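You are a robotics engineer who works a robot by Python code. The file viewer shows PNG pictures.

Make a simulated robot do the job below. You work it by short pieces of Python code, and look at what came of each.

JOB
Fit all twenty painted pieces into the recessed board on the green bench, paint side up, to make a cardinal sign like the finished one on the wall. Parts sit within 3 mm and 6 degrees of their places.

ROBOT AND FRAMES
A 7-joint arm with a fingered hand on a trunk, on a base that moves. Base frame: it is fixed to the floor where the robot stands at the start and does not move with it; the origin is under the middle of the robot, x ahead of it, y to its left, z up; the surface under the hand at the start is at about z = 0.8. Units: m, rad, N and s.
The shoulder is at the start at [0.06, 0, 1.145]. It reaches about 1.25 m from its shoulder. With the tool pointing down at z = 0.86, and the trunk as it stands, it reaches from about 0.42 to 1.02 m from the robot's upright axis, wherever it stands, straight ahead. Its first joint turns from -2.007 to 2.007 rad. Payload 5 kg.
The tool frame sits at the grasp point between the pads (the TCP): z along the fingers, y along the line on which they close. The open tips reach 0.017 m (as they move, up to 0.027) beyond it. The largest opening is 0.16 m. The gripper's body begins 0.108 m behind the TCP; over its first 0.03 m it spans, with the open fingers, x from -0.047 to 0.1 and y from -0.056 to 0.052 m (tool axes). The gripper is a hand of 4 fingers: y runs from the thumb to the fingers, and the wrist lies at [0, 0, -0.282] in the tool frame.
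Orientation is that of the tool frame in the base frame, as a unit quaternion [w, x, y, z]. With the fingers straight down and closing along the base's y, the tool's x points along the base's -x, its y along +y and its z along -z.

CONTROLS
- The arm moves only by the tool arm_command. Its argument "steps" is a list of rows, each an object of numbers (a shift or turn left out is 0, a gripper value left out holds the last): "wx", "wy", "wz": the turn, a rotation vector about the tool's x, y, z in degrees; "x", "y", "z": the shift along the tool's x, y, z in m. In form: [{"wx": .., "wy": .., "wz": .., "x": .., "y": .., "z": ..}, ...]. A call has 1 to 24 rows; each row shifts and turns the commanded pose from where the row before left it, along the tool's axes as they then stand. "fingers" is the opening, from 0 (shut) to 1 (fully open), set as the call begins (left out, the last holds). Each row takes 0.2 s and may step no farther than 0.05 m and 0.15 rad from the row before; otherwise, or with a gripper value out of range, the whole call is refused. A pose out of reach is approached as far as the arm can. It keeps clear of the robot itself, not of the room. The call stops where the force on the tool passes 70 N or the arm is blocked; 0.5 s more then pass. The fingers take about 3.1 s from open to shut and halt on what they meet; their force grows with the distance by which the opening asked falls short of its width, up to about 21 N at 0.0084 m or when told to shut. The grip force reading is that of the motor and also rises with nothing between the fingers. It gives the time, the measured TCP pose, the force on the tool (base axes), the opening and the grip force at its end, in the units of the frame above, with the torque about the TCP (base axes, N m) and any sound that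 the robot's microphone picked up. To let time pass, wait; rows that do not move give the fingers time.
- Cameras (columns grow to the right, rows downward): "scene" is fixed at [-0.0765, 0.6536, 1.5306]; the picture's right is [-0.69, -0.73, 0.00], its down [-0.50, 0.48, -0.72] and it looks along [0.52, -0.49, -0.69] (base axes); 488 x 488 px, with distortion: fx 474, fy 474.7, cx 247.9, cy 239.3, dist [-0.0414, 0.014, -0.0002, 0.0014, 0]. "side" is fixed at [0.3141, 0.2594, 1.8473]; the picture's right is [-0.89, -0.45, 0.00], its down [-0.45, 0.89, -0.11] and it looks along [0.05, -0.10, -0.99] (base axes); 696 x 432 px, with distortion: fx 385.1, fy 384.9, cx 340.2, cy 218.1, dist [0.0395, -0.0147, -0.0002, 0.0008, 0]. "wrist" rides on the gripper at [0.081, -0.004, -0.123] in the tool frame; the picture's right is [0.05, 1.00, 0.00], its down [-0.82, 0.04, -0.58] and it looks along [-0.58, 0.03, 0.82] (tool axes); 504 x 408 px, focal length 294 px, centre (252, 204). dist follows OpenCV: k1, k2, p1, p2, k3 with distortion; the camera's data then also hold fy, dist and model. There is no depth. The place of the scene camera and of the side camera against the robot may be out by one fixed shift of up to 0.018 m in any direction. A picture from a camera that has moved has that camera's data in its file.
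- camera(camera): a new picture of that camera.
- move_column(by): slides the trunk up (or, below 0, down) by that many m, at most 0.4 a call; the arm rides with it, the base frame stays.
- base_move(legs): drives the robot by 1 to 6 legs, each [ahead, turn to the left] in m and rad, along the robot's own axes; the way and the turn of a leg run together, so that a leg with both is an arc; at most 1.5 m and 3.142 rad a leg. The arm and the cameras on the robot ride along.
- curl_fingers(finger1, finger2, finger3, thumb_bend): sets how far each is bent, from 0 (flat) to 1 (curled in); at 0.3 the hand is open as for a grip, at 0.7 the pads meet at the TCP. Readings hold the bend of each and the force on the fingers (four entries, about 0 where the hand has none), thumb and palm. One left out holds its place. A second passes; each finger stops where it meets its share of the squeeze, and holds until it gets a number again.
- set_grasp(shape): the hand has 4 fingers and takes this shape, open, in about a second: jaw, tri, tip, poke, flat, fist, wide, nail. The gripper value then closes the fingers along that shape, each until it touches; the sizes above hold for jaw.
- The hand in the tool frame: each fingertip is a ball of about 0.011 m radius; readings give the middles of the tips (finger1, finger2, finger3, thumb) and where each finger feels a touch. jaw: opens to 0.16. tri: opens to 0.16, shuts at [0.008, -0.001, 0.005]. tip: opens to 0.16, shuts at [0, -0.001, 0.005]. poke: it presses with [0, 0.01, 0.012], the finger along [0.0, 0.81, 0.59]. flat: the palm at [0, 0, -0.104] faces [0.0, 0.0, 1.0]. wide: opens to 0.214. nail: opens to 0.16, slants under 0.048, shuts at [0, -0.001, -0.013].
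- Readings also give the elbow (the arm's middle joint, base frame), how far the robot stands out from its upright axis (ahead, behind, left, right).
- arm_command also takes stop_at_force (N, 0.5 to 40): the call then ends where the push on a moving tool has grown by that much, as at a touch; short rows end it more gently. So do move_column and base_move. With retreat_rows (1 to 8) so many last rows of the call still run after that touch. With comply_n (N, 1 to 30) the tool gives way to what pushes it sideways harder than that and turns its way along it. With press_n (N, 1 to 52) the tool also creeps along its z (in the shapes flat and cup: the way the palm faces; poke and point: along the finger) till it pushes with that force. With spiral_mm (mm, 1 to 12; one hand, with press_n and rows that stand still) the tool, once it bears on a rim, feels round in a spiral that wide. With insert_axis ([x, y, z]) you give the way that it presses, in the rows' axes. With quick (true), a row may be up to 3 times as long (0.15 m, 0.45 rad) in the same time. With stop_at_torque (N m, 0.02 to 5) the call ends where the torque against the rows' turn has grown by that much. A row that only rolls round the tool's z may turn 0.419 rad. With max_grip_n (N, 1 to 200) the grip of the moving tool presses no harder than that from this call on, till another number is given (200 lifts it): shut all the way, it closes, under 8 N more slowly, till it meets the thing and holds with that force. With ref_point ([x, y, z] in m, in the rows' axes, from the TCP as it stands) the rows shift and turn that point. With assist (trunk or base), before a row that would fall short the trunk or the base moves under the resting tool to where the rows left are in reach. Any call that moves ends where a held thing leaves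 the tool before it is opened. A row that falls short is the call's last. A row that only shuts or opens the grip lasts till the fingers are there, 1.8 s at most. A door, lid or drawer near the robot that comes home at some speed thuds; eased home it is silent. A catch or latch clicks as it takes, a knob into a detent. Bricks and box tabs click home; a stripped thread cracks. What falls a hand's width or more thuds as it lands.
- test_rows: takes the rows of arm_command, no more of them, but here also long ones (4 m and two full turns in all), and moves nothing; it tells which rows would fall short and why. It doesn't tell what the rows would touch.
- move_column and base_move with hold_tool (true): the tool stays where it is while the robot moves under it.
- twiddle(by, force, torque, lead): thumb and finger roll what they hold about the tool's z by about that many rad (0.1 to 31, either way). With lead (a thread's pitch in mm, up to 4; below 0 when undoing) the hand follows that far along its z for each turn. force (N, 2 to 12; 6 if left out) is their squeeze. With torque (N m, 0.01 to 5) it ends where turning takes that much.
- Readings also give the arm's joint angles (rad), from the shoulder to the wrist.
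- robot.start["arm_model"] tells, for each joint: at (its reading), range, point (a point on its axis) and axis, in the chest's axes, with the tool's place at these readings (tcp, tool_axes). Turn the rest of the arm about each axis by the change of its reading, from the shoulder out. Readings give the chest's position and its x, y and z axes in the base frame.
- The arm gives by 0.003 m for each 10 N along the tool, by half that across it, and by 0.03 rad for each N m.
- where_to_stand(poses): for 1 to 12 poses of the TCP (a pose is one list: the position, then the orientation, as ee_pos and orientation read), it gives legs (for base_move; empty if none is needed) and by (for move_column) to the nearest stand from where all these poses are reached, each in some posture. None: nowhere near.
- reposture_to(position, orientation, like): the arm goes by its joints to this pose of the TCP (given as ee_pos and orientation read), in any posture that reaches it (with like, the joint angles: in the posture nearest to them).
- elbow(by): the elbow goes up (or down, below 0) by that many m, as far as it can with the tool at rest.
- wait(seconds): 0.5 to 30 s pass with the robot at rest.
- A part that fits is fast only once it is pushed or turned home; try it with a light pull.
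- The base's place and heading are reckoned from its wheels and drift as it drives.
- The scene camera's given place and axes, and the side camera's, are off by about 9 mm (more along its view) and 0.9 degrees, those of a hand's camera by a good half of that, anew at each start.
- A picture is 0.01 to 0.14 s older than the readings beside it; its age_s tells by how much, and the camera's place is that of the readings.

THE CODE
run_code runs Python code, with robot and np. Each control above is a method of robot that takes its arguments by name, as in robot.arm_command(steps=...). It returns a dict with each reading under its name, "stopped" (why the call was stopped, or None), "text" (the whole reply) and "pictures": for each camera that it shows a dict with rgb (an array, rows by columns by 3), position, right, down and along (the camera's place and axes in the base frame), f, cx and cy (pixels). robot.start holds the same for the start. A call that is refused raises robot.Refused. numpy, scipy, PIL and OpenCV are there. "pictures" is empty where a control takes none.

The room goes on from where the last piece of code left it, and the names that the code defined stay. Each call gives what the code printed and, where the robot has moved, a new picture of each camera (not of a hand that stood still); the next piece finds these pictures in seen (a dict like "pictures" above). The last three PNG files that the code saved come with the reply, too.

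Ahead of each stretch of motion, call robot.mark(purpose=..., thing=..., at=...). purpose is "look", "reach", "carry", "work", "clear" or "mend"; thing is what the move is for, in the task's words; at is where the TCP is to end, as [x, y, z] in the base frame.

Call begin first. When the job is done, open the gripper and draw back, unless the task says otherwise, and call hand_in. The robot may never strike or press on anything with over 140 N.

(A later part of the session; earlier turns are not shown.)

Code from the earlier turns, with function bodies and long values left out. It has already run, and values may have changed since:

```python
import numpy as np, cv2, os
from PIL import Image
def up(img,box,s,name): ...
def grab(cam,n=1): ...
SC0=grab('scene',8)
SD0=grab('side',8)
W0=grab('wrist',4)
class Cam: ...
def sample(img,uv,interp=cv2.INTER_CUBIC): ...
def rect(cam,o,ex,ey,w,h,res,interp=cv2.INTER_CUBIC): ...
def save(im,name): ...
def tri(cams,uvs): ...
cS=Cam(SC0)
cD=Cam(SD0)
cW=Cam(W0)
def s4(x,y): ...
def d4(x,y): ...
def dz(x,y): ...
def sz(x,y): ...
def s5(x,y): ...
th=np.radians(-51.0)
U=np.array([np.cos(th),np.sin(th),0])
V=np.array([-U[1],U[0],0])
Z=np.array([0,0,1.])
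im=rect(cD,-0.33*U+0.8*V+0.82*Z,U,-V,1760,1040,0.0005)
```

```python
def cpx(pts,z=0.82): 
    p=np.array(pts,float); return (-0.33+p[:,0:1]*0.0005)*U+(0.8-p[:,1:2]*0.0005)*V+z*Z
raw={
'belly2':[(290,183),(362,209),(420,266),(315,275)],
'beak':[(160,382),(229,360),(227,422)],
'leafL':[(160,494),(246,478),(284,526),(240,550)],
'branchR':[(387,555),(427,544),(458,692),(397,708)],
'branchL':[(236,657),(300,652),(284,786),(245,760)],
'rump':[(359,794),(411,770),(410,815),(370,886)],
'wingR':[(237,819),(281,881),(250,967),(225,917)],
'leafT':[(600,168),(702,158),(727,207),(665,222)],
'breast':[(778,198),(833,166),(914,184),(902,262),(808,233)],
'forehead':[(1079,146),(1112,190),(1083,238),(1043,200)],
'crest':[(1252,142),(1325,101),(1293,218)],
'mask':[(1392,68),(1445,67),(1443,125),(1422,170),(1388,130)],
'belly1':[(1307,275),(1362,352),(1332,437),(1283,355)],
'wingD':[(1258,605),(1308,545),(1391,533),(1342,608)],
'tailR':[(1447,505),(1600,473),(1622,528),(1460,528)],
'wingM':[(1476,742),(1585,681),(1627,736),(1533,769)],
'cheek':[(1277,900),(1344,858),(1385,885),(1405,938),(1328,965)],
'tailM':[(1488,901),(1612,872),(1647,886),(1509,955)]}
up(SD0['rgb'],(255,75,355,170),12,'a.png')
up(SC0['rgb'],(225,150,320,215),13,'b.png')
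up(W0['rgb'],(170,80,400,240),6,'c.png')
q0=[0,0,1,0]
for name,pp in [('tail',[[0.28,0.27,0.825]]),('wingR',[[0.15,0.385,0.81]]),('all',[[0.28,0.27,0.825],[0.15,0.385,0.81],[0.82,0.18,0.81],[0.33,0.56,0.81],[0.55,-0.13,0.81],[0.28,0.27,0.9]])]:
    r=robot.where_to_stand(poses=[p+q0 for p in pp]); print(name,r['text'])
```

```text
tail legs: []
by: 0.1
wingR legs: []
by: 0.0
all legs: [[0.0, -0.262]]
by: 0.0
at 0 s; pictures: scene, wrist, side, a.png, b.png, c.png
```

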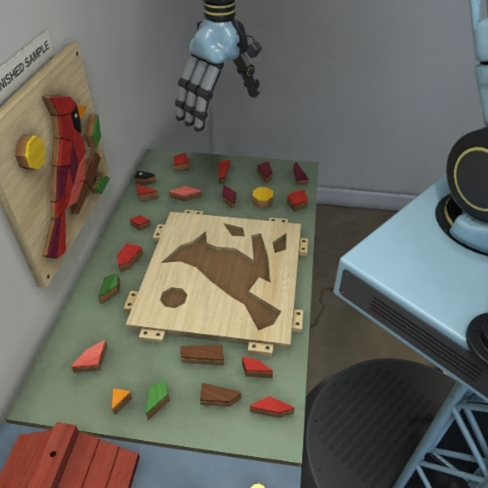

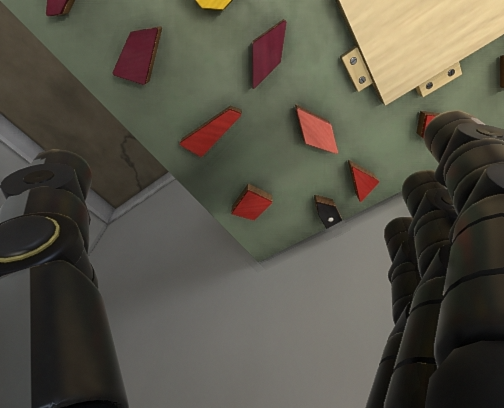

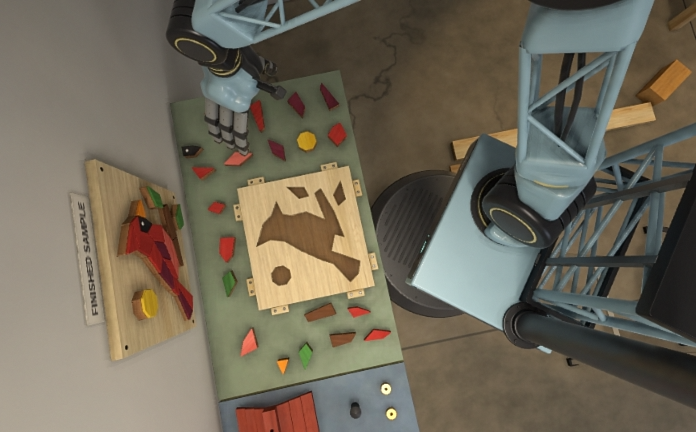

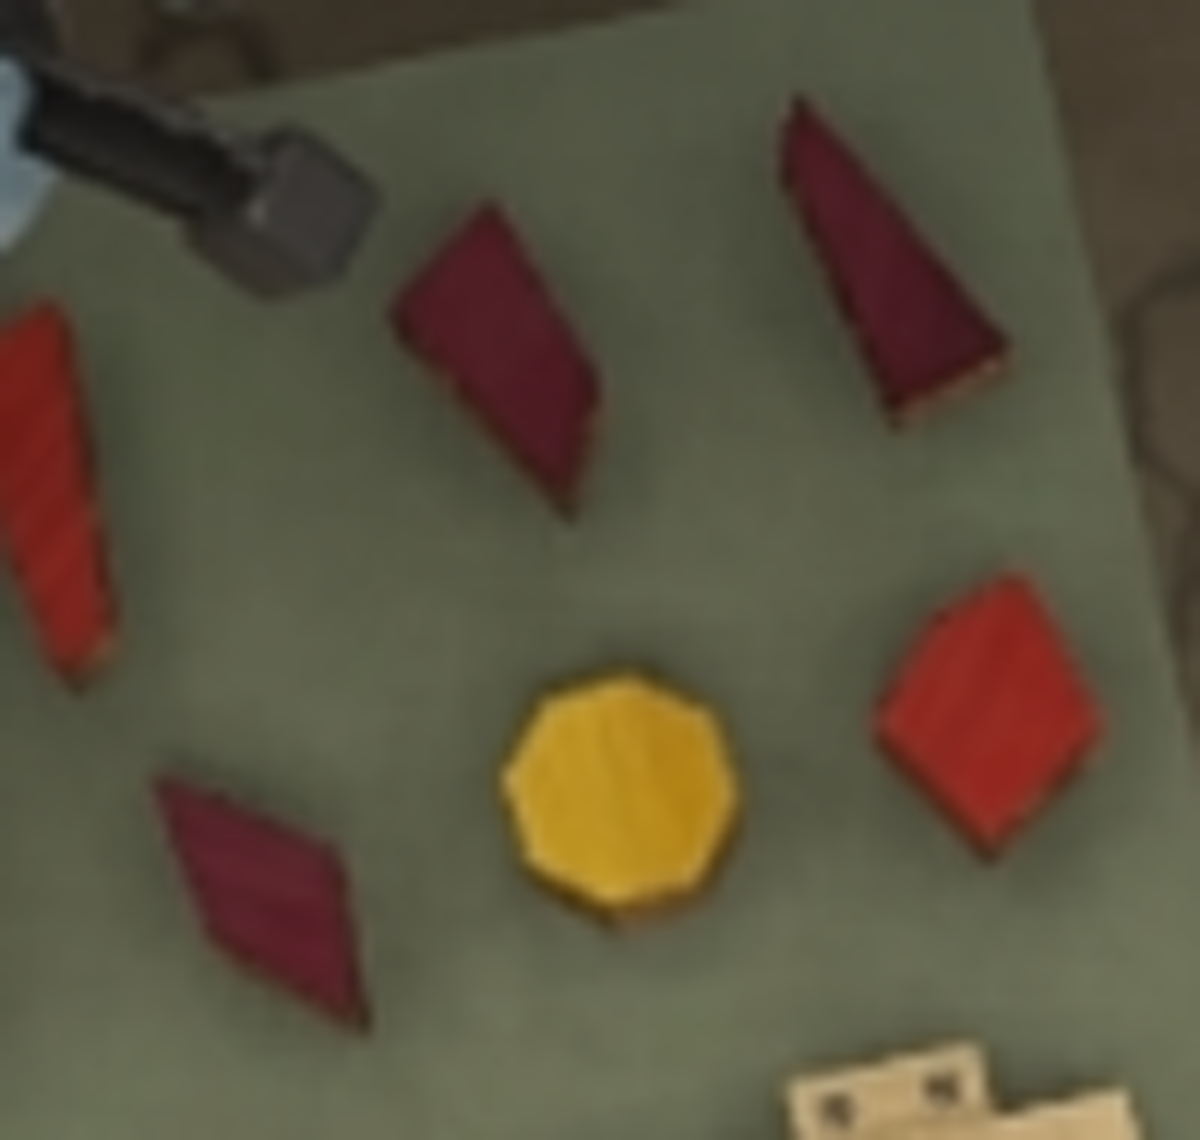

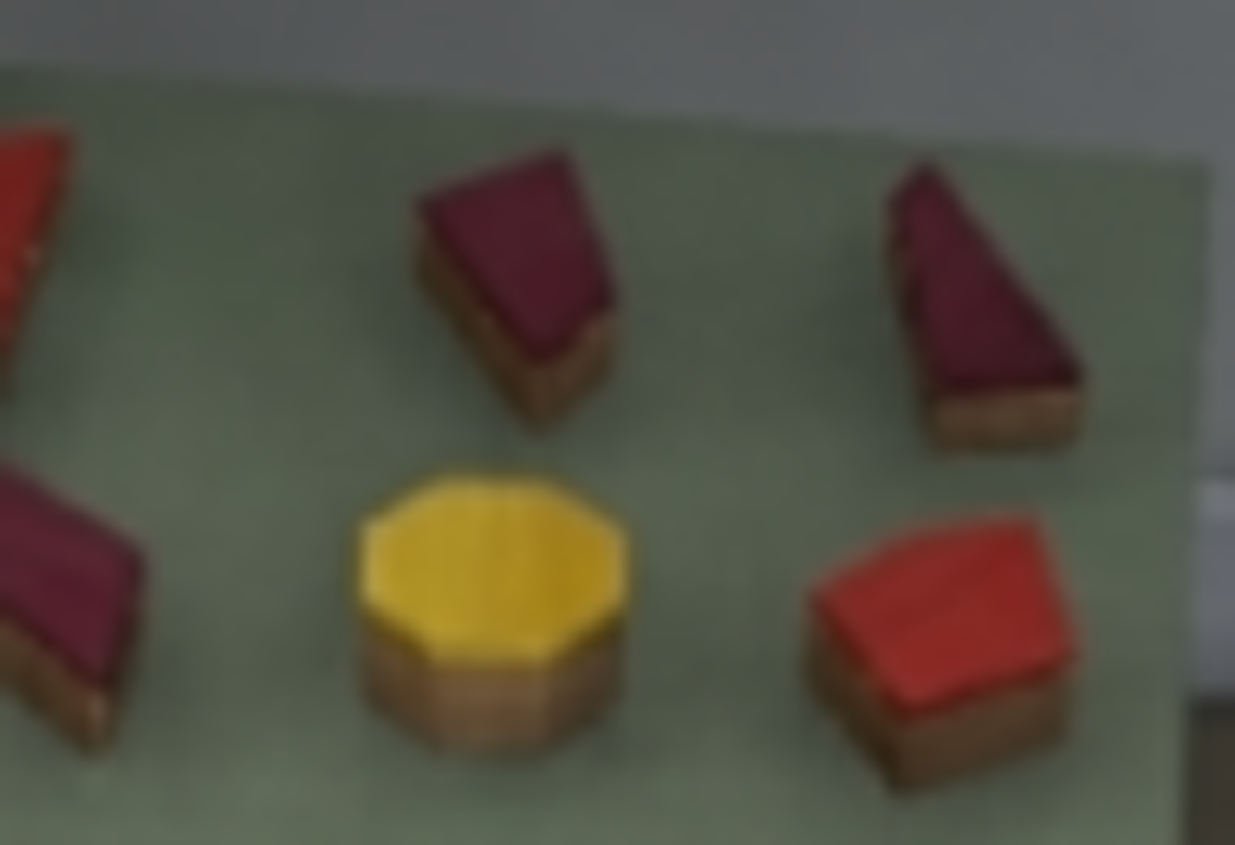

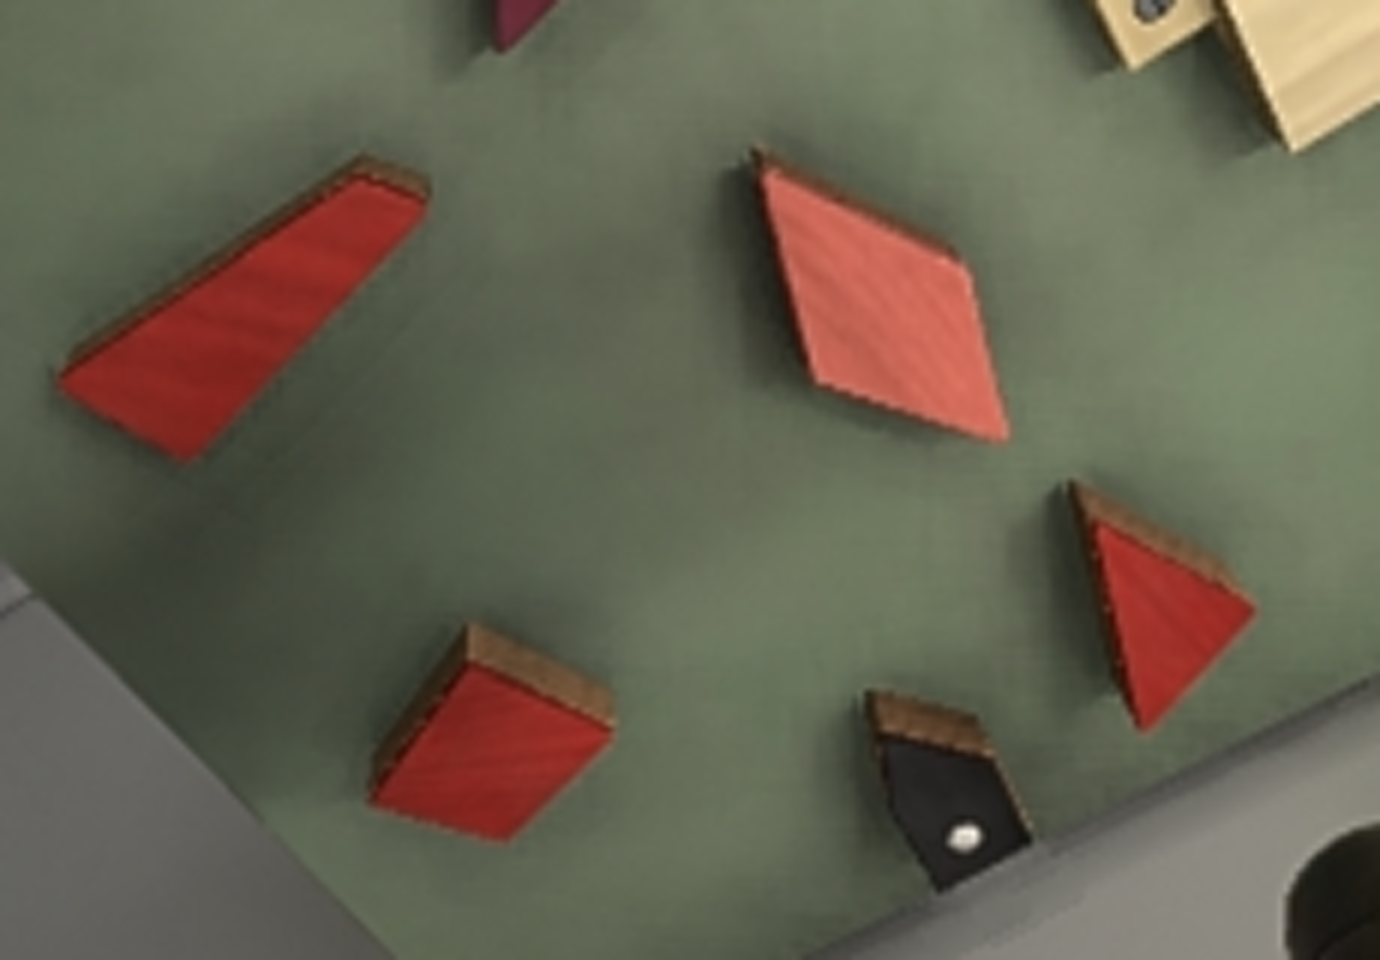

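```python
src=r'''
import numpy as np, cv2, copy
from scipy.spatial.transform import Rotation as Rot
from scipy.optimize import least_squares
from scipy.ndimage import map_coordinates
def ccw(p):
    p=np.array(p,float); a=np.sum(p[:,0]*np.roll(p[:,1],-1)-p[:,1]*np.roll(p[:,0],-1))
    return p if a>0 else p[::-1].copy()
def centroid(p):
    q=np.roll(p,-1,0); c=p[:,0]*q[:,1]-q[:,0]*p[:,1]; A=c.sum()/2
    return ((p+q)*c[:,None]).sum(0)/(6*A)
def area(p):
    q=np.roll(p,-1,0); return (p[:,0]*q[:,1]-q[:,0]*p[:,1]).sum()/2
def R2(a): return np.array([[np.cos(a),-np.sin(a)],[np.sin(a),np.cos(a)]])
def xf(pose,p): return p@R2(pose[2]).T+np.array(pose[:2])
def z3(p,z): return np.c_[p,np.full(len(p),z)]
def offset(p,d):
    e=np.roll(p,-1,0)-p; e/=np.linalg.norm(e,axis=1)[:,None]; n=np.c_[e[:,1],-e[:,0]]
    d=np.broadcast_to(d,(len(p),)); out=[]
    for i in range(len(p)):
        A=np.array([n[i-1],n[i]])
        if abs(np.linalg.det(A))<0.02: out.append(p[i]+n[i]*(d[i]+d[i-1])/2)
        else: out.append(p[i]+np.linalg.solve(A,[d[i-1],d[i]]))
    return np.array(out)
def getpix(img,uv):
    sh=uv.shape[:-1]; f=uv.reshape(-1,2).astype(np.float32)
    return np.stack([map_coordinates(img[...,k],[f[:,1],f[:,0]],order=1,mode='nearest') for k in range(3)],-1).reshape(sh+(3,))
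def hidden(cam,X,prisms,margin=0.0):
    # X (n,3); prisms: list of (poly ccw convex, z0, z1)
    hid=np.zeros(len(X),bool); d=cam.pos-X
    for p,z0,z1 in prisms:
        e=np.roll(p,-1,0)-p; e=e/np.linalg.norm(e,axis=1)[:,None]; n=np.c_[e[:,1],-e[:,0],np.zeros(len(p))]
        N=np.vstack([n,[0,0,1],[0,0,-1]]); b=np.r_[(n[:,:2]*p).sum(1)+margin,z1,-z0]
        num=b[None]-X@N.T; den=d@N.T
        with np.errstate(divide='ignore',invalid='ignore'): t=num/den
        lo=np.max(np.where(den<0,t,-np.inf),1); hi=np.min(np.where(den>0,t,np.inf),1)
        hid|=(np.maximum(lo,1e-4)<np.minimum(hi,1))
    return hid
def measure_edge(cam,A,B,inward,search=2.0,grp=5.0,endpx=2.5,w=1.5,prisms=(),mask=None,mincon=18,colour=None,ctol=0.25):
    """edge A->B (3D); inward: 3D direction into the known face. returns list of (t, uv, contrast)"""
    if min((A-cam.pos)@cam.R[:,2],(B-cam.pos)@cam.R[:,2])<0.03: return []
    a,b=cam.proj(A),cam.proj(B); L=np.linalg.norm(b-a)
    if L<2*endpx+2 or L>3000: return []
    ng=max(1,int(round((L-2*endpx)/grp))); k=max(3,int((L-2*endpx)/ng*1.5))
    t=endpx/L+(1-2*endpx/L)*(np.arange(ng*k)+.5)/(ng*k)
    X=A+t[:,None]*(B-A); uv=cam.proj(X); tg=cam.proj(X+1e-4*(B-A))-uv; tg/=np.linalg.norm(tg,axis=1)[:,None]
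    n=np.c_[tg[:,1],-tg[:,0]]; sg=np.sign(((cam.proj(X+1e-4*inward)-uv)*n).sum(1)); n=-n*sg[:,None]  # outward
    H,W=cam.img.shape[:2]; m=search+w+1
    ok=(uv[:,0]>m)&(uv[:,0]<W-1-m)&(uv[:,1]>m)&(uv[:,1]<H-1-m)
    if len(prisms): ok&=~hidden(cam,X,prisms,0.0015)
    if mask is not None:
        ii=np.clip(np.round(uv).astype(int),0,[W-1,H-1]); ok&=~mask[ii[:,1],ii[:,0]]
    ds=0.125; s=np.arange(-m-0.5,m+0.5+1e-6,ds); out=[]
    for g in range(ng):
        sl=slice(g*k,(g+1)*k)
        if not ok[sl].all(): continue
        pr=getpix(cam.img,uv[sl,None]+s[None,:,None]*n[sl,None]).mean(0)
        q=int(round(w/ds)); idx=np.where(np.abs(s)<=search)[0]
        h=int(round(0.6/ds)); sc=np.linalg.norm(pr[idx+h]-pr[idx-h],axis=1)
        if colour is not None:
            ci=pr[idx-q]; cn=colour/np.linalg.norm(colour); cs=ci/(np.linalg.norm(ci,axis=1)[:,None]+1e-6)
            dev=np.linalg.norm(cs-cn,axis=1)+0.25*np.abs(np.log((np.linalg.norm(ci,axis=1)+8)/(np.linalg.norm(colour)+8)))
            sc=sc*np.exp(-(dev/ctol)**2)
        j=np.argmax(sc)
        if j==0 or j==len(idx)-1: continue
        i0=idx[j]; s0=s[i0]; good=True
        for it in range(3):
            ci=np.array([np.interp(s0-w,s,pr[:,c]) for c in range(3)]); co=np.array([np.interp(s0+w,s,pr[:,c]) for c in range(3)])
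            con=np.linalg.norm(ci-co)
            if con<mincon: good=False;break
            al=(pr-co)@(ci-co)/con**2
            cr=np.where((al[:-1]>=.5)&(al[1:]<.5)&(np.abs(s[:-1]-s0)<w))[0]
            if not len(cr): good=False;break
            c0=cr[np.argmin(np.abs(s[cr]-s0))]; s0=s[c0]+ds*(al[c0]-.5)/(al[c0]-al[c0+1])
            if abs(s0)>search+0.6: good=False;break
        if not good: continue
        if colour is not None:
            dev=np.linalg.norm(ci/np.linalg.norm(ci)-colour/np.linalg.norm(colour))+0.25*abs(np.log((np.linalg.norm(ci)+8)/(np.linalg.norm(colour)+8)))
            if dev>ctol: continue
        tm=t[sl].mean(); um=cam.proj(A+tm*(B-A)); nm=n[sl].mean(0)
        out.append((tm,um+s0*nm,nm/np.linalg.norm(nm),con))
    return out
def poly_edges(cam,P3,inside=True,edges=None,**kw):
    res=[]; nP=len(P3)
    for i in (range(nP) if edges is None else edges):
        A,B=P3[i],P3[(i+1)%nP]; e=(B-A)/np.linalg.norm(B-A); inw=np.array([-e[1],e[0],0])*(1 if inside else -1)
        for t,uv,n,con in measure_edge(cam,A,B,inw,**kw): res.append((i,t,uv[0],uv[1],n[0],n[1],con))
    return np.array(res).reshape(-1,7)
def edge_res(cam,P3,obs):
    i=obs[:,0].astype(int); A=P3[i]; B=P3[(i+1)%len(P3)]; X=A+obs[:,1:2]*(B-A)
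    uv=cam.proj(X); tg=cam.proj(X+1e-3*(B-A))-uv; tg/=np.linalg.norm(tg,axis=1)[:,None]; n=np.c_[tg[:,1],-tg[:,0]]
    n*=np.sign((n*obs[:,4:6]).sum(1))[:,None]
    return ((obs[:,2:4]-uv)*n).sum(1)
def face_colour(cam,P3,mask=None):
    c=P3.mean(0); X=np.vstack([c+f*(P3-c) for f in (0.15,0.3,0.45,0.6)]+[c+f*((P3+np.roll(P3,1,0))/2-c) for f in (.3,.55)])
    if ((X-cam.pos)@cam.R[:,2]).min()<0.03: return None
    uv=cam.proj(X); H,W=cam.img.shape[:2]; ok=(uv[:,0]>1)&(uv[:,0]<W-2)&(uv[:,1]>1)&(uv[:,1]<H-2)
    if mask is not None:
        ii=np.clip(np.round(uv).astype(int),0,[W-1,H-1]); ok&=~mask[ii[:,1],ii[:,0]]
    if ok.sum()<3: return None
    return np.median(getpix(cam.img,uv[ok]),0)
def moved(cam,d):
    c=copy.copy(cam); c.R=cam.R@Rot.from_rotvec(d[3:6]).as_matrix(); c.pos=cam.pos+cam.R@d[:3]; return c
class LS:
    """block least squares with numeric jacobians"""
    def __init__(s): s.p={}; s.terms=[]; s.fixed=set()
    def add(s,keys,fn,robust=True,tag=None): s.terms.append((keys,fn,robust,tag))
    def prior(s,k,mu,sig): 
        mu=np.array(mu,float).copy(); s.add([k],lambda x,mu=mu,sig=np.array(sig,float):((x-mu)/sig).ravel(),False,'prior')
    def solve(s,iters=6,c=1.5,verbose=False):
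        ks=[k for k in s.p if k not in s.fixed]; off={}; n=0
        for k in ks: s.p[k]=np.array(s.p[k],float); off[k]=n; n+=s.p[k].size
        for it in range(iters):
            Hm=np.zeros((n,n)); g=np.zeros(n); cost=0
            for keys,fn,rob,tag in s.terms:
                a=[s.p[k] for k in keys]; r=fn(*a)
                if not len(r): continue
                J=[];ix=[]
                for m,k in enumerate(keys):
                    if k in s.fixed: continue
                    for j in range(a[m].size):
                        b=a[m].copy(); b.flat[j]+=1e-6; aa=list(a); aa[m]=b; J.append((fn(*aa)-r)/1e-6); ix.append(off[k]+j)
                if not ix: continue
                J=np.array(J).T; wt=1/(1+(r/c)**2) if rob else np.ones(len(r))
                Hm[np.ix_(ix,ix)]+=J.T@(J*wt[:,None]); g[ix]+=J.T@(wt*r); cost+=(wt*r*r).sum()
            dx=-np.linalg.solve(Hm+1e-3*np.eye(n),g)
            for k in ks: s.p[k]=s.p[k]+dx[off[k]:off[k]+s.p[k].size].reshape(s.p[k].shape)
            if verbose: print(it,round(cost,1),np.abs(dx).max())
            if np.abs(dx).max()<1e-5: break
        s.H=Hm; s.off=off
    def sig(s,k):
        C=np.linalg.inv(s.H+1e-3*np.eye(len(s.H))); o=s.off[k]; return np.sqrt(np.diag(C)[o:o+s.p[k].size])
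def overlay(cam,polys,box=None,s=3,obs=(),gain=1.0):
    H,W=cam.img.shape[:2]; x0,y0,x1,y1=box if box is not None else (0,0,W,H)
    x0=max(0,int(x0));y0=max(0,int(y0));x1=min(W,int(x1));y1=min(H,int(y1))
    im=np.clip(gain*cv2.resize(cam.img[y0:y1,x0:x1],None,fx=s,fy=s,interpolation=cv2.INTER_CUBIC),0,255).astype(np.uint8)
    f=lambda uv:np.round(((uv-[x0,y0]+.5)*s-.5)*16).astype(np.int32)
    for P3,col in polys:
        if ((P3-cam.pos)@cam.R[:,2]).min()<0.02: continue
        Q=np.vstack([P3[i]+t*(P3[(i+1)%len(P3)]-P3[i]) for i in range(len(P3)) for t in (0,.25,.5,.75)])
        cv2.polylines(im,[f(np.clip(cam.proj(Q),-5000,5000))],True,col,1,cv2.LINE_AA,4)
    for o in obs:
        for uv in o[:,2:4]: cv2.circle(im,tuple(int(v) for v in f(uv)),24,(255,255,255),-1,cv2.LINE_AA,4)
    return im
'''
open('lib1.py','w').write(src); exec(src)
# hand-picked points for a first alignment of the cameras
def w3(x,y): return np.array([(x+.5)/3-.5,(y+.5)/3-.5])
def w6(x,y): return np.array([(x+.5)/6-.5+170,(y+.5)/6-.5+80])
pts=[ # (scene, side, wrist, group)
(s4(682,328),d4(309,516),w6(1295,154),'b'),(s4(1203,376),d4(754,424),None,'b'),(s4(1163,857),d4(859,902),None,'b'),(s4(503,778),d4(396,1001),None,'b'),
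(s4(587,75),d4(42,175),w3(775,787),'t'),(s4(1272,130),d4(718,40),None,'t'),
(s4(647,529),d4(386,746),None,'b'),(s4(823,406),d4(466,566),None,'b'),(s4(1034,800),d4(761,887),None,'b'),(s4(1124,727),d4(800,802),None,'b'),
(s4(563,175),d4(108,362),w6(964,836),'p'),(s4(545,219),d4(127,430),w6(1142,734),'p'),(s4(677,248),d4(256,415),w6(1009,441),'p'),(s4(893,222),d4(432,319),w3(760,266),'p'),
(s4(1076,127),d4(545,127),w3(338,220),'p'),(s4(1030,150),d4(510,168),w3(432,254),'p'),(s4(753,329),d4(366,488),w3(1087,240),'c'),(s4(793,332),d4(403,482),w3(1060,182),'c'),(s4(642,388),d4(308,591),w3(1288,256),'c'),(s4(631,416),d4(315,625),w3(1354,217),'c'),
(s4(581,811),d4(461,1002),None,'c'),(s4(633,818),d4(497,995),None,'c'),(s4(1016,865),d4(765,938),None,'c'),(s4(1070,871),d4(801,931),None,'c'),(s4(1193,734),d4(849,788),None,'c'),(s4(1215,444),d4(785,497),None,'c'),(s4(533,659),d4(362,890),None,'c'),
(s5(385,120),dz(130,115),None,None),(s5(240,1232),dz(679,1028),None,None),(sz(456,272),dz(375,441),None,None)]
L=LS()
for k,sg in (('S',[.012]*3+[.012]*3),('D',[.012]*3+[.012]*3),('W',[.004]*3+[.006]*3)): L.p[k]=np.zeros(6); L.prior(k,np.zeros(6),sg)
for g,z in (('b',.82),('t',.8),('p',.82),('c',.81)): L.p['z'+g]=np.array([z])
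L.prior('zt',[.8],[.005])
for i,(a,b,c,g) in enumerate(pts):
    L.p[i]=tri([cS,cD],[a,b])[0]
    for k,cam,uv in (('S',cS,a),('D',cD,b),('W',cW,c)):
        if uv is not None: L.add([k,i],lambda d,X,cam=cam,uv=uv:(moved(cam,d).proj(X)-uv)/0.4)
    if g: L.add([i,'z'+g],lambda X,z,g=g:(X[2:]-z)/(0.0002 if g!='p' else 0.002),False)
L.solve(15,c=3)
for k in('S','D','W','zb','zt','zp','zc'): print(k,L.p[k],L.sig(k))
print([np.round(np.abs(fn(*[L.p[k] for k in keys])).max()*.4,1) for keys,fn,r,t in L.terms if r])
for i in range(6): print(L.p[i],L.p[i]@U,L.p[i]@V)
L0=L
```

```text
S [ 0.0015  0.0044 -0.0095  0.0049  0.0071 -0.0001] [0.0057 0.0049 0.0081 0.0029 0.0042 0.0038]
D [ 0.0057  0.002   0.0156  0.0049 -0.0052  0.0051] [0.0055 0.0059 0.0071 0.0047 0.0047 0.0048]
W [-0.0004  0.0018  0.      0.0005  0.0039  0.0008] [0.0037 0.0036 0.0032 0.0043 0.005  0.0046]
zb [0.8187] [0.004]
zt [0.8005] [0.004]
zp [0.8222] [0.004]
zc [0.8143] [0.004]
[np.float64(0.3), np.float64(0.2), np.float64(0.2), np.float64(0.1), np.float64(0.1), np.float64(0.0), np.float64(0.0), np.float64(0.1), np.float64(0.1), np.float64(0.3), np.float64(0.3), np.float64(0.2), np.float64(0.1), np.float64(0.1), np.float64(0.2), np.float64(0.3), np.float64(0.1), np.float64(0.1), np.float64(0.1), np.float64(0.1), np.float64(0.2), np.float64(0.2), np.float64(0.3), np.float64(0.3), np.float64(0.2), np.float64(0.5), np.float64(0.1), np.float64(0.1), np.float64(0.6), np.float64(0.5), np.float64(0.2), np.float64(0.2), np.float64(0.2), np.float64(0.1), np.float64(0.3), np.float64(0.7), np.float64(0.3), np.float64(1.1), np.float64(0.7), np.float64(0.4), np.float64(0.2), np.float64(0.4), np.float64(0.1), np.float64(0.1), np.float64(0.2), np.float64(0.0), np.float64(0.2), np.float64(0.2), np.float64(0.2), np.float64(0.1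), np.float64(0.1), np.float64(0.1), np.float64(0.1), np.float64(0.1), np.float64(0.1), np.float64(0.1), np.float64(0.0), np.float64(0.1), np.float64(0.1), np.float64(0.1), np.float64(0.1), np.float64(0.2), np.float64(0.5), np.float64(0.3), np.float64(0.0), np.float64(0.0), np.float64(0.1), np.float64(0.0), np.float64(0.1), np.float64(0.1), np.float64(0.1), np.float64(0.1)]
[0.651  0.2053 0.8187] 0.25017391949430146 0.6350976168489605
[0.4131 0.0156 0.8187] 0.24785571777712598 0.3308541170618924
[0.2102 0.2688 0.8187] -0.07662171648631685 0.3325747385134156
[0.4485 0.4591 0.8187] -0.07452075976139222 0.6374941394751282
[0.9365 0.0759 0.8005] 0.5303617430647956 0.7755213084339674
[ 0.5613 -0.2232  0.8005] 0.5266569477322354 0.2957640107023426
at 0 s; pictures: none, as the robot has not moved
```

```python
cS1,cD1,cW1=moved(cS,L0.p['S']),moved(cD,L0.p['D']),moved(cW,L0.p['W'])
def reback(pts,z): return cD1.back(cD.proj(cpx(pts)),z)[:,:2]
PW={k:ccw(reback(v,0.822)) for k,v in raw.items()}
a=np.radians(22.5+45*np.arange(8)+0)
PW['sun']=ccw(cD1.back(np.array([[622,675],[708,712],[736,797],[699,880],[615,906],[533,870],[504,786],[540,704]])/12-.46+[255,75],0.824)[:,:2])
PW['back']=ccw(cW1.back(np.array([w6(472,660),w6(615,735),w6(505,843),w6(370,803)]),0.822)[:,:2])
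PZ={k:0.822 for k in PW}
outl=dict(A=(828,363),B=(932,415),C=(975,470),D=(1045,513),E=(970,533),F=(953,585),G=(957,660),H=(900,750),I=(1045,723),J=(1064,762),K=(925,808),L=(780,833),M=(802,785),N=(722,752),O=(640,888),P=(575,866),Q=(542,815),R=(655,745),S=(684,697),T=(752,598),U=(826,517),W=(847,443))
ON=list(outl)[::-1]
BW={'bird':reback([outl[k] for k in ON],0.8187),
 'hsun':ccw(reback([(629,412),(671,412),(701,442),(701,485),(671,515),(629,515),(599,485),(599,442)],0.8187)),
 'hleaf1':ccw(reback([(1111,581),(1092,676),(1037,692),(1032,637)],0.8187)),
 'hleaf2':ccw(reback([(952,837),(1016,821),(1084,876),(977,884)],0.8187)),
 'outer':ccw(np.array([L0.p[i][:2] for i in range(4)]))}
print(area(BW['bird']))
def handmask_w(cam):
    m=np.zeros(cam.img.shape[:2],np.uint8)
    cv2.fillPoly(m,[np.array([(418,105),(504,105),(504,408),(370,408),(378,215),(398,170)]),np.array([(0,145),(98,145),(135,408),(0,408)])],1); return m>0
mD=np.zeros(cD.img.shape[:2],np.uint8); cv2.fillPoly(mD,[np.array([(200,60),(290,60),(290,102),(275,102),(256,96),(251,110),(252,158),(238,158),(203,143)])],1); mD=mD>0
VIEWS0=[('S',cS,None,0.25),('D',cD,mD,0.25),('W',cW,handmask_w(cW),0.2)]
corr={k:L0.p[k].copy() for k in 'SDW'}; zb=0.8187; zt=0.8005
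for rnd in range(4):
    L=LS(); OBS={}
    for k,sg in (('S',[.012]*3+[.012]*3),('D',[.012]*3+[.012]*3),('W',[.004]*3+[.006]*3)): L.p[k]=corr[k]; L.prior(k,np.zeros(6),sg)
    L.p['zb']=np.array([zb]); L.p['zt']=np.array([zt]); L.prior('zt',[.8],[.005])
    for i,(a,b,c,g) in enumerate(pts):
        L.p[i]=L0.p[i]
        for k,cam,uv in (('S',cS,a),('D',cD,b),('W',cW,c)):
            if uv is not None: L.add([k,i],lambda d,X,cam=cam,uv=uv:(moved(cam,d).proj(X)-uv)/0.5)
        if g in('b','t'): L.add([i,'z'+g],lambda X,z,g=g:(X[2:]-z)/0.0002,False)
    for n in PW:
        L.p[n]=PW[n]; L.p['z'+n]=np.array([PZ[n]]); L.prior(n,PW[n],0.003); L.prior('z'+n,[0.821],[0.005])
        for k,cam,m,sg in VIEWS0:
            c=moved(cam,corr[k]); P3=z3(PW[n],PZ[n]); col=face_colour(c,P3,m)
            if col is None: continue
            o=poly_edges(c,P3,search=2.0 if rnd<2 else 1.2,grp=3.5,endpx=1.8,mask=m,colour=col,ctol=0.3,mincon=10); OBS[k,n]=o
            if len(o): L.add([k,n,'z'+n],lambda d,p,z,cam=cam,o=o,sg=sg:edge_res(moved(cam,d),z3(p,z[0]),o)/sg,tag=(k,n))
    for n in BW:
        L.p[n]=BW[n]; L.prior(n,BW[n],0.003)
        for k,cam,m,sg in VIEWS0:
            c=moved(cam,corr[k]); P3=z3(BW[n],zb)
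            o=poly_edges(c,P3,inside=(n=='outer'),search=2.0 if rnd<2 else 1.2,grp=4 if n!='outer' else 10,endpx=1.8,mask=m,mincon=30); OBS[k,n]=o
            if len(o): L.add([k,n,'zb'],lambda d,p,z,cam=cam,o=o,sg=sg:edge_res(moved(cam,d),z3(p,z[0]),o)/sg,tag=(k,n))
    L.solve(4)
    for n in PW: PW[n]=L.p[n]; PZ[n]=L.p['z'+n][0]
    for n in BW: BW[n]=L.p[n]
    for k in 'SDW': corr[k]=L.p[k]
    zb=L.p['zb'][0]; zt=L.p['zt'][0]
print(corr,zb,zt)
for n in PW: print(n,round((PZ[n]-zt)*1000,1),np.round(np.linalg.norm(PW[n]-np.roll(PW[n],-1,0),axis=1)*1000,1),round(area(PW[n])*1e6))
print('sum',sum(area(PW[n]) for n in PW if n not in('sun','leafL','leafT'))*1e6,{n:round(area(BW[n])*1e6) for n in BW})
polys=[(z3(PW[n],PZ[n]),(0,255,255)) for n in PW]+[(z3(PW[n],zt),(0,0,255)) for n in PW]+[(z3(BW[n],zb),(0,255,0)) for n in BW]
save(overlay(moved(cS,corr['S']),polys,(50,140,320,430),5),'a.png')
save(overlay(moved(cD,corr['D']),polys,(170,70,400,390),5),'b.png')
```

```text
0.02402747504119702
{'S': array([ 0.0034,  0.0038, -0.0075,  0.0028,  0.0056,  0.0013]), 'D': array([ 0.0046, -0.0013,  0.0191,  0.002 , -0.0044,  0.0049]), 'W': array([-0.0021,  0.0017,  0.002 ,  0.0016,  0.007 , -0.0005])} 0.8167800345525801 0.7984125741418217
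belly2 22.7 [52.3 37.6 39.3 46.6] 1481
beak 25.3 [30.2 37.6 40.6] 542
leafL 28.8 [28.5 29.  47.7 45.2] 1117
branchR 23.5 [30.  74.7 20.1 75.7] 1856
branchL 23.1 [24.9 68.6 29.8 48.3] 1406
rump 26.6 [35.6 27.1 27.8 45.1] 794
wingR 23.2 [26.3 44.4 38.1 49.8] 998
leafT 24.6 [32.8 27.1 60.4 50.3] 1328
breast 23.9 [49.7 36.6 39.3 30.  21. ] 1854
forehead 20.4 [28.1 30.1 28.7 32.5] 831
crest 24.6 [62.9 40.4 48.2] 973
mask 21.3 [30.6 25.9 30.4 26.4 29.8] 1161
belly1 20.0 [48.3 47.4 45.9 41.8] 1557
wingD 21.9 [48.4 40.5 41.6 40. ] 1364
tailR 18.7 [78.5 32.5 77.2 15.6] 1725
wingM 22.2 [50.6 35.6 60.3 29.8] 1599
cheek 23.9 [41.1 27.5 24.1 35.8 36.9] 1783
tailM 15.6 [80.2 20.9 64.6 33.6] 1741
sun 25.9 [19.7 21.2 19.7 20.9 21.  20.8 21.  18.9] 2007
back 21.0 [35.  43.3 39.7 49.4] 1696
sum 23363.88790456758 {'bird': 24429, 'hsun': 2037, 'hleaf1': 1164, 'hleaf2': 1213, 'outer': 98935}
at 0 s; pictures: a.png, b.png
```

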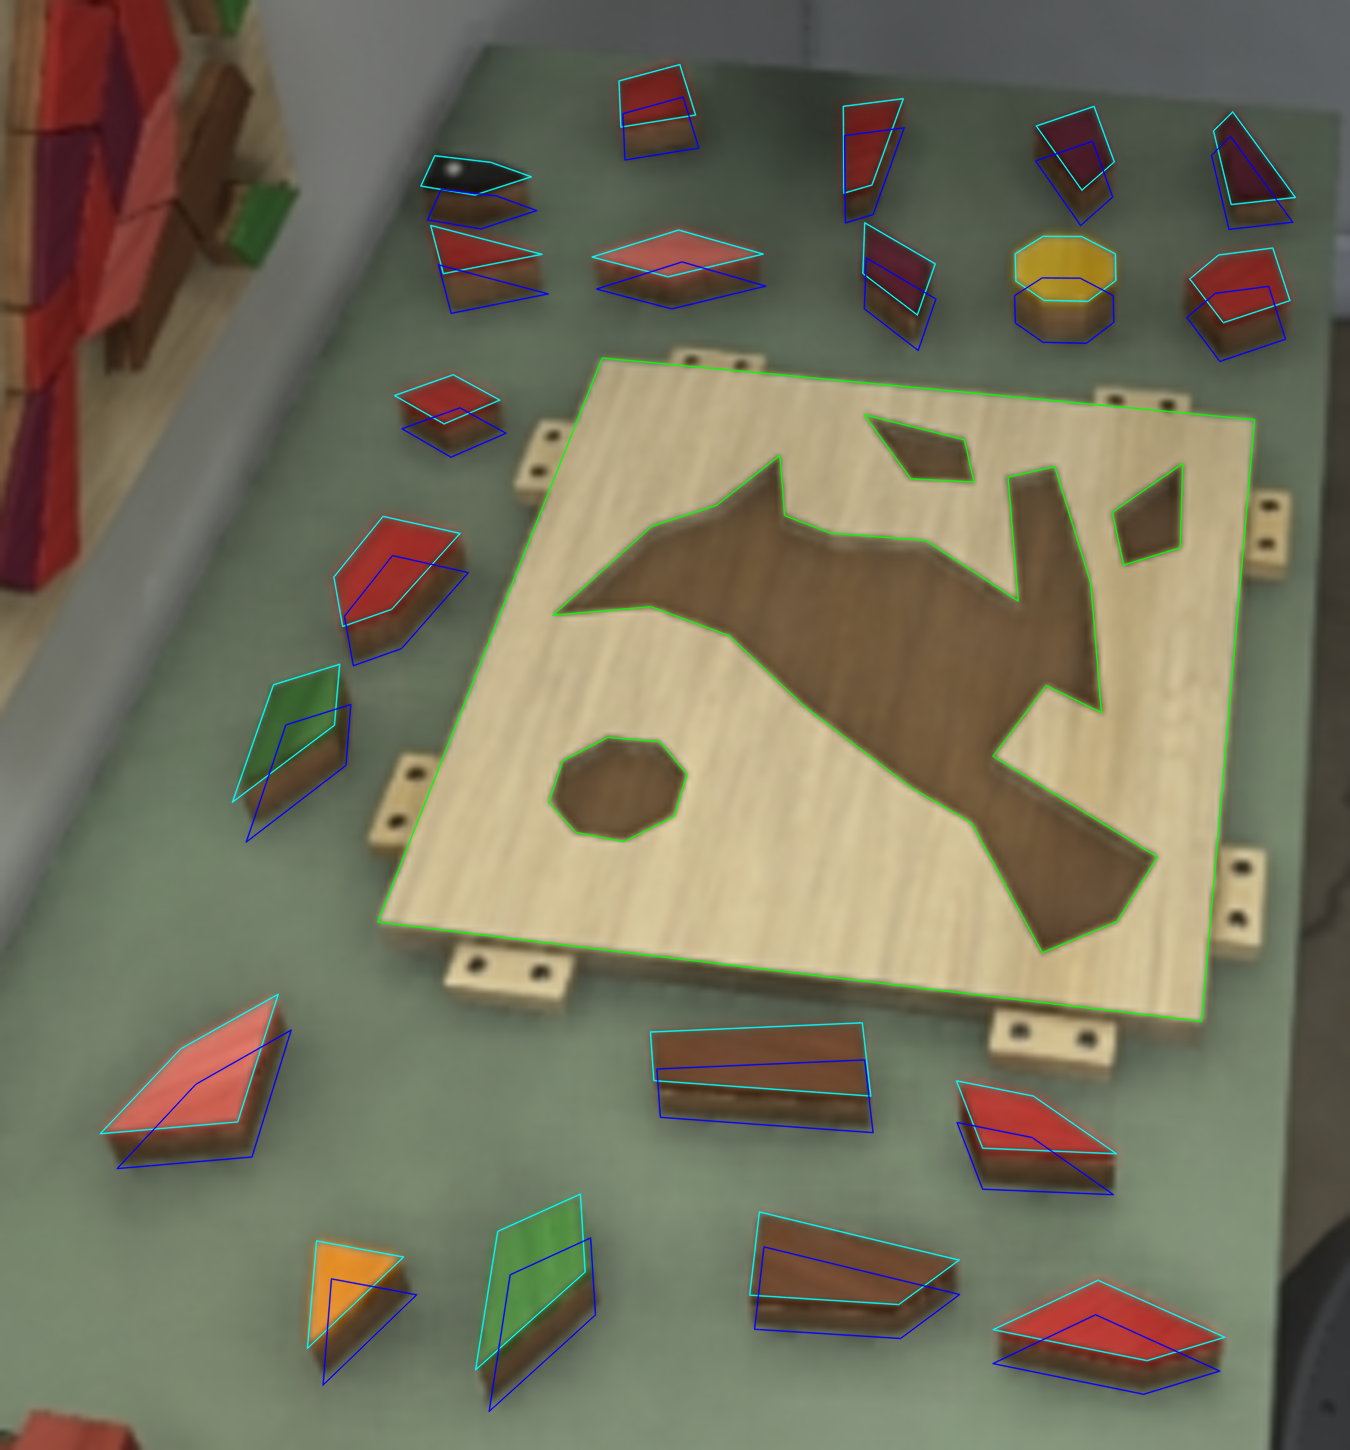

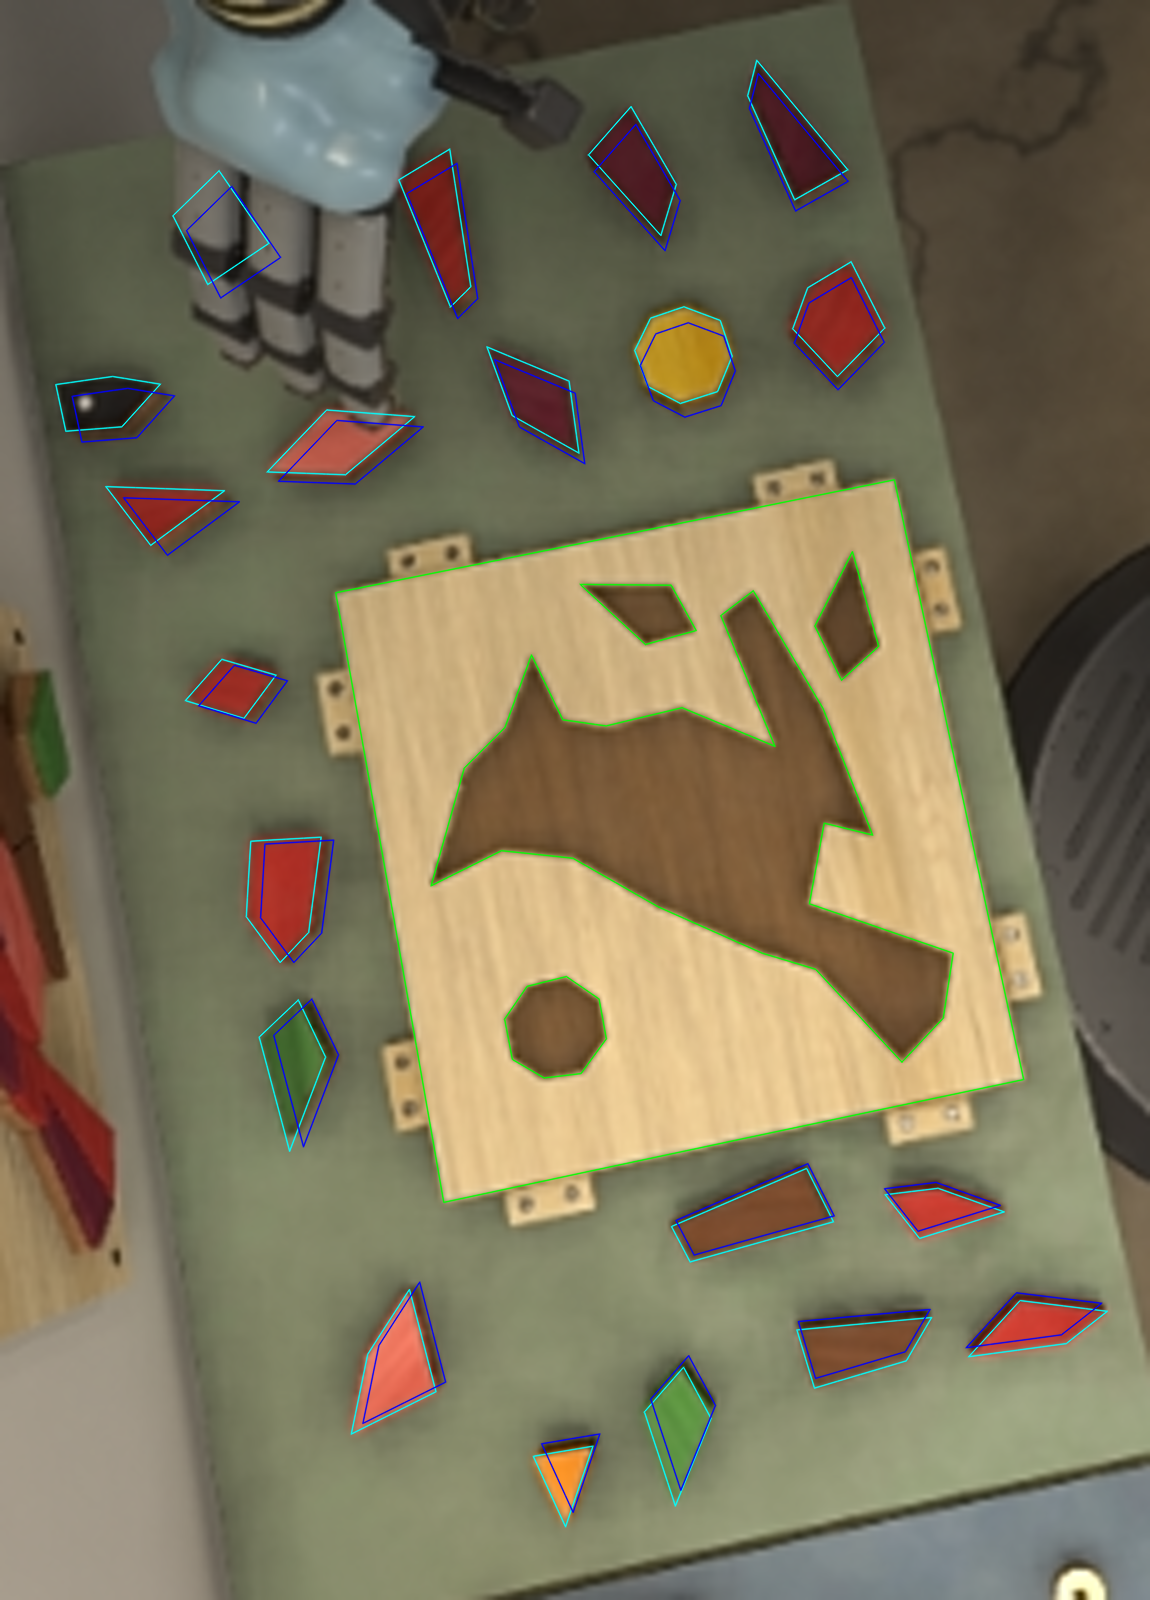

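```python
src2=r'''
RDOWN=np.diag([-1.,1.,-1.])
def Ryaw(psi,tilt=None):
    R=Rot.from_euler('z',psi,degrees=True).as_matrix()@RDOWN
    return R if tilt is None else Rot.from_rotvec(np.radians(tilt)).as_matrix()@R
def q2R(q): return Rot.from_quat([q[1],q[2],q[3],q[0]]).as_matrix()
def R2q(R): q=Rot.from_matrix(R).as_quat(); return [q[3],q[0],q[1],q[2]]
def yaw_of(R): return np.degrees(np.arctan2(-R[0,1],R[1,1]))
def rows_from(p0,R0,poses):
    rows=[]; p,R=np.array(p0,float),R0
    for pn,Rn in poses:
        t=R.T@(np.array(pn)-p); w=np.degrees(Rot.from_matrix(R.T@Rn).as_rotvec())
        rows.append(dict(x=float(t[0]),y=float(t[1]),z=float(t[2]),wx=float(w[0]),wy=float(w[1]),wz=float(w[2]))); p,R=np.array(pn,float),Rn
    return rows
AM=robot.start['arm_model']
def fk(q):
    Rr=np.eye(3); t=np.zeros(3); pts=[]
    for i in range(7):
        ax=np.array(AM['axis'][i]); ax/=np.linalg.norm(ax); pt=np.array(AM['point'][i]); pts.append(Rr@pt+t)
        Ri=Rot.from_rotvec(ax*(q[i]-AM['at'][i])).as_matrix(); t=t+Rr@(pt-Ri@pt); Rr=Rr@Ri
    return Rr@np.array(AM['tcp'])+t, Rr@np.array(AM['tool_axes']).T, np.array(pts)
'''
open('lib2.py','w').write(src2); exec(src2)
p0=np.array(robot.start['ee_pos']); R0=q2R(robot.start['orientation'])
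def test_to(p,psi,psi0=0,dz=0,pst=None):
    pst=p0 if pst is None else pst
    n=8; poses=[(pst+(np.array([p[0],p[1],0.93-dz])-pst)*(i+1)/n,Ryaw(psi0+(psi-psi0)*(i+1)/n)) for i in range(n)]+[(np.array(p)-[0,0,dz],Ryaw(psi))]
    return robot.test_rows(steps=rows_from(p0,R0,poses))['text']
for dzz in (0,0.1,0.2):
  for nm,p in (('tail',[0.28,0.27,0.835]),('wingR',[0.15,0.385,0.82]),('mask',[0.82,0.18,0.82]),('leaf2',[0.40,0.10,0.83])):
    for psi in (39,-100):
        print(dzz,nm,psi,test_to(p,psi,dz=dzz)[:260].replace('\n',' | '))
```

```text
0 tail 39 would fall short: row 8, 9 (row 8: joint 4 at its end (1 is at the shoulder); short by 0.017 m and 0.035 rad; the last pose is in reach with the trunk moved by 0.1 m; with assist the robot looks for a place from which the rows are in reach) | fingertips at the l
0 tail -100 would fall short: row 8, 9 (row 8: joint 4 at its end (1 is at the shoulder); short by 0.017 m and 0.07 rad; the last pose is in reach with the trunk moved by 0.1 m; with assist the robot looks for a place from which the rows are in reach) | fingertips at the la
0 wingR 39 every row is in reach | fingertips at the last pose, as now bent (base frame): [[0.069, 0.434, 0.813], [0.093, 0.453, 0.813], [0.116, 0.472, 0.813], [0.208, 0.312, 0.816]]
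0 wingR -100 every row is in reach | fingertips at the last pose, as now bent (base frame): [[0.243, 0.397, 0.813], [0.238, 0.368, 0.813], [0.233, 0.338, 0.813], [0.059, 0.399, 0.816]]
0 mask 39 every row is in reach | fingertips at the last pose, as now bent (base frame): [[0.74, 0.23, 0.813], [0.763, 0.249, 0.813], [0.787, 0.268, 0.813], [0.878, 0.108, 0.816]]
0 mask -100 every row is in reach | fingertips at the last pose, as now bent (base frame): [[0.914, 0.194, 0.813], [0.909, 0.164, 0.813], [0.904, 0.134, 0.813], [0.73, 0.195, 0.816]]
0 leaf2 39 would fall short: row 9 (row 9: joint 4 at its end (1 is at the shoulder); short by 0.081 m and 0.0 rad; the last pose is in reach with the trunk moved by 0.05 m; with assist the robot looks for a place from which the rows are in reach) | fingertips at the last 
0 leaf2 -100 would fall short: row 9 (row 9: joint 4 at its end (1 is at the shoulder); short by 0.07 m and 0.0 rad; the last pose is in reach with the trunk moved by 0.05 m; with assist the robot looks for a place from which the rows are in reach) | fingertips at the last p
0.1 tail 39 would fall short: row 8, 9 (row 8: joint 4 at its end (1 is at the shoulder); short by 0.059 m and 0.07 rad; another posture of the arm reaches the last pose; with assist the robot looks for a place from which the rows are in reach) | fingertips at the last pose
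0.1 tail -100 would fall short: row 8, 9 (row 8: joint 4 at its end (1 is at the shoulder); short by 0.059 m and 0.209 rad; another posture of the arm reaches the last pose; with assist the robot looks for a place from which the rows are in reach) | fingertips at the last pos
0.1 wingR 39 every row is in reach | fingertips at the last pose, as now bent (base frame): [[0.069, 0.434, 0.713], [0.093, 0.453, 0.713], [0.116, 0.472, 0.713], [0.208, 0.312, 0.716]]
0.1 wingR -100 every row is in reach | fingertips at the last pose, as now bent (base frame): [[0.243, 0.397, 0.713], [0.238, 0.368, 0.713], [0.233, 0.338, 0.713], [0.059, 0.399, 0.716]]
0.1 mask 39 every row is in reach | fingertips at the last pose, as now bent (base frame): [[0.74, 0.23, 0.713], [0.763, 0.249, 0.713], [0.787, 0.268, 0.713], [0.878, 0.108, 0.716]]
0.1 mask -100 every row is in reach | fingertips at the last pose, as now bent (base frame): [[0.914, 0.194, 0.713], [0.909, 0.164, 0.713], [0.904, 0.134, 0.713], [0.73, 0.195, 0.716]]
0.1 leaf2 39 would fall short: row 8 (row 8: joint 4 at its end (1 is at the shoulder); short by 0.005 m and 0.017 rad; another posture of the arm reaches the last pose; with assist the robot looks for a place from which the rows are in reach) | fingertips at the last pose, 
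0.1 leaf2 -100 every row is in reach | fingertips at the last pose, as now bent (base frame): [[0.494, 0.113, 0.723], [0.489, 0.083, 0.723], [0.484, 0.054, 0.723], [0.31, 0.114, 0.726]]
0.2 tail 39 every row is in reach | fingertips at the last pose, as now bent (base frame): [[0.2, 0.319, 0.628], [0.223, 0.338, 0.628], [0.246, 0.357, 0.628], [0.338, 0.197, 0.631]]
0.2 tail -100 every row is in reach | fingertips at the last pose, as now bent (base frame): [[0.373, 0.282, 0.628], [0.368, 0.253, 0.628], [0.363, 0.223, 0.628], [0.189, 0.284, 0.631]]
0.2 wingR 39 every row is in reach | fingertips at the last pose, as now bent (base frame): [[0.069, 0.434, 0.613], [0.093, 0.453, 0.613], [0.116, 0.472, 0.613], [0.208, 0.311, 0.616]]
0.2 wingR -100 every row is in reach | fingertips at the last pose, as now bent (base frame): [[0.243, 0.397, 0.613], [0.238, 0.367, 0.613], [0.233, 0.338, 0.613], [0.059, 0.399, 0.616]]
0.2 mask 39 every row is in reach | fingertips at the last pose, as now bent (base frame): [[0.74, 0.23, 0.613], [0.763, 0.249, 0.613], [0.787, 0.268, 0.613], [0.878, 0.108, 0.616]]
0.2 mask -100 every row is in reach | fingertips at the last pose, as now bent (base frame): [[0.914, 0.193, 0.613], [0.909, 0.164, 0.613], [0.904, 0.134, 0.613], [0.73, 0.195, 0.616]]
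0.2 leaf2 39 every row is in reach | fingertips at the last pose, as now bent (base frame): [[0.32, 0.149, 0.623], [0.343, 0.168, 0.623], [0.367, 0.187, 0.623], [0.458, 0.027, 0.626]]
0.2 leaf2 -100 every row is in reach | fingertips at the last pose, as now bent (base frame): [[0.494, 0.112, 0.623], [0.489, 0.083, 0.623], [0.484, 0.053, 0.623], [0.31, 0.114, 0.626]]
at 0 s; pictures: scene, wrist, side
```

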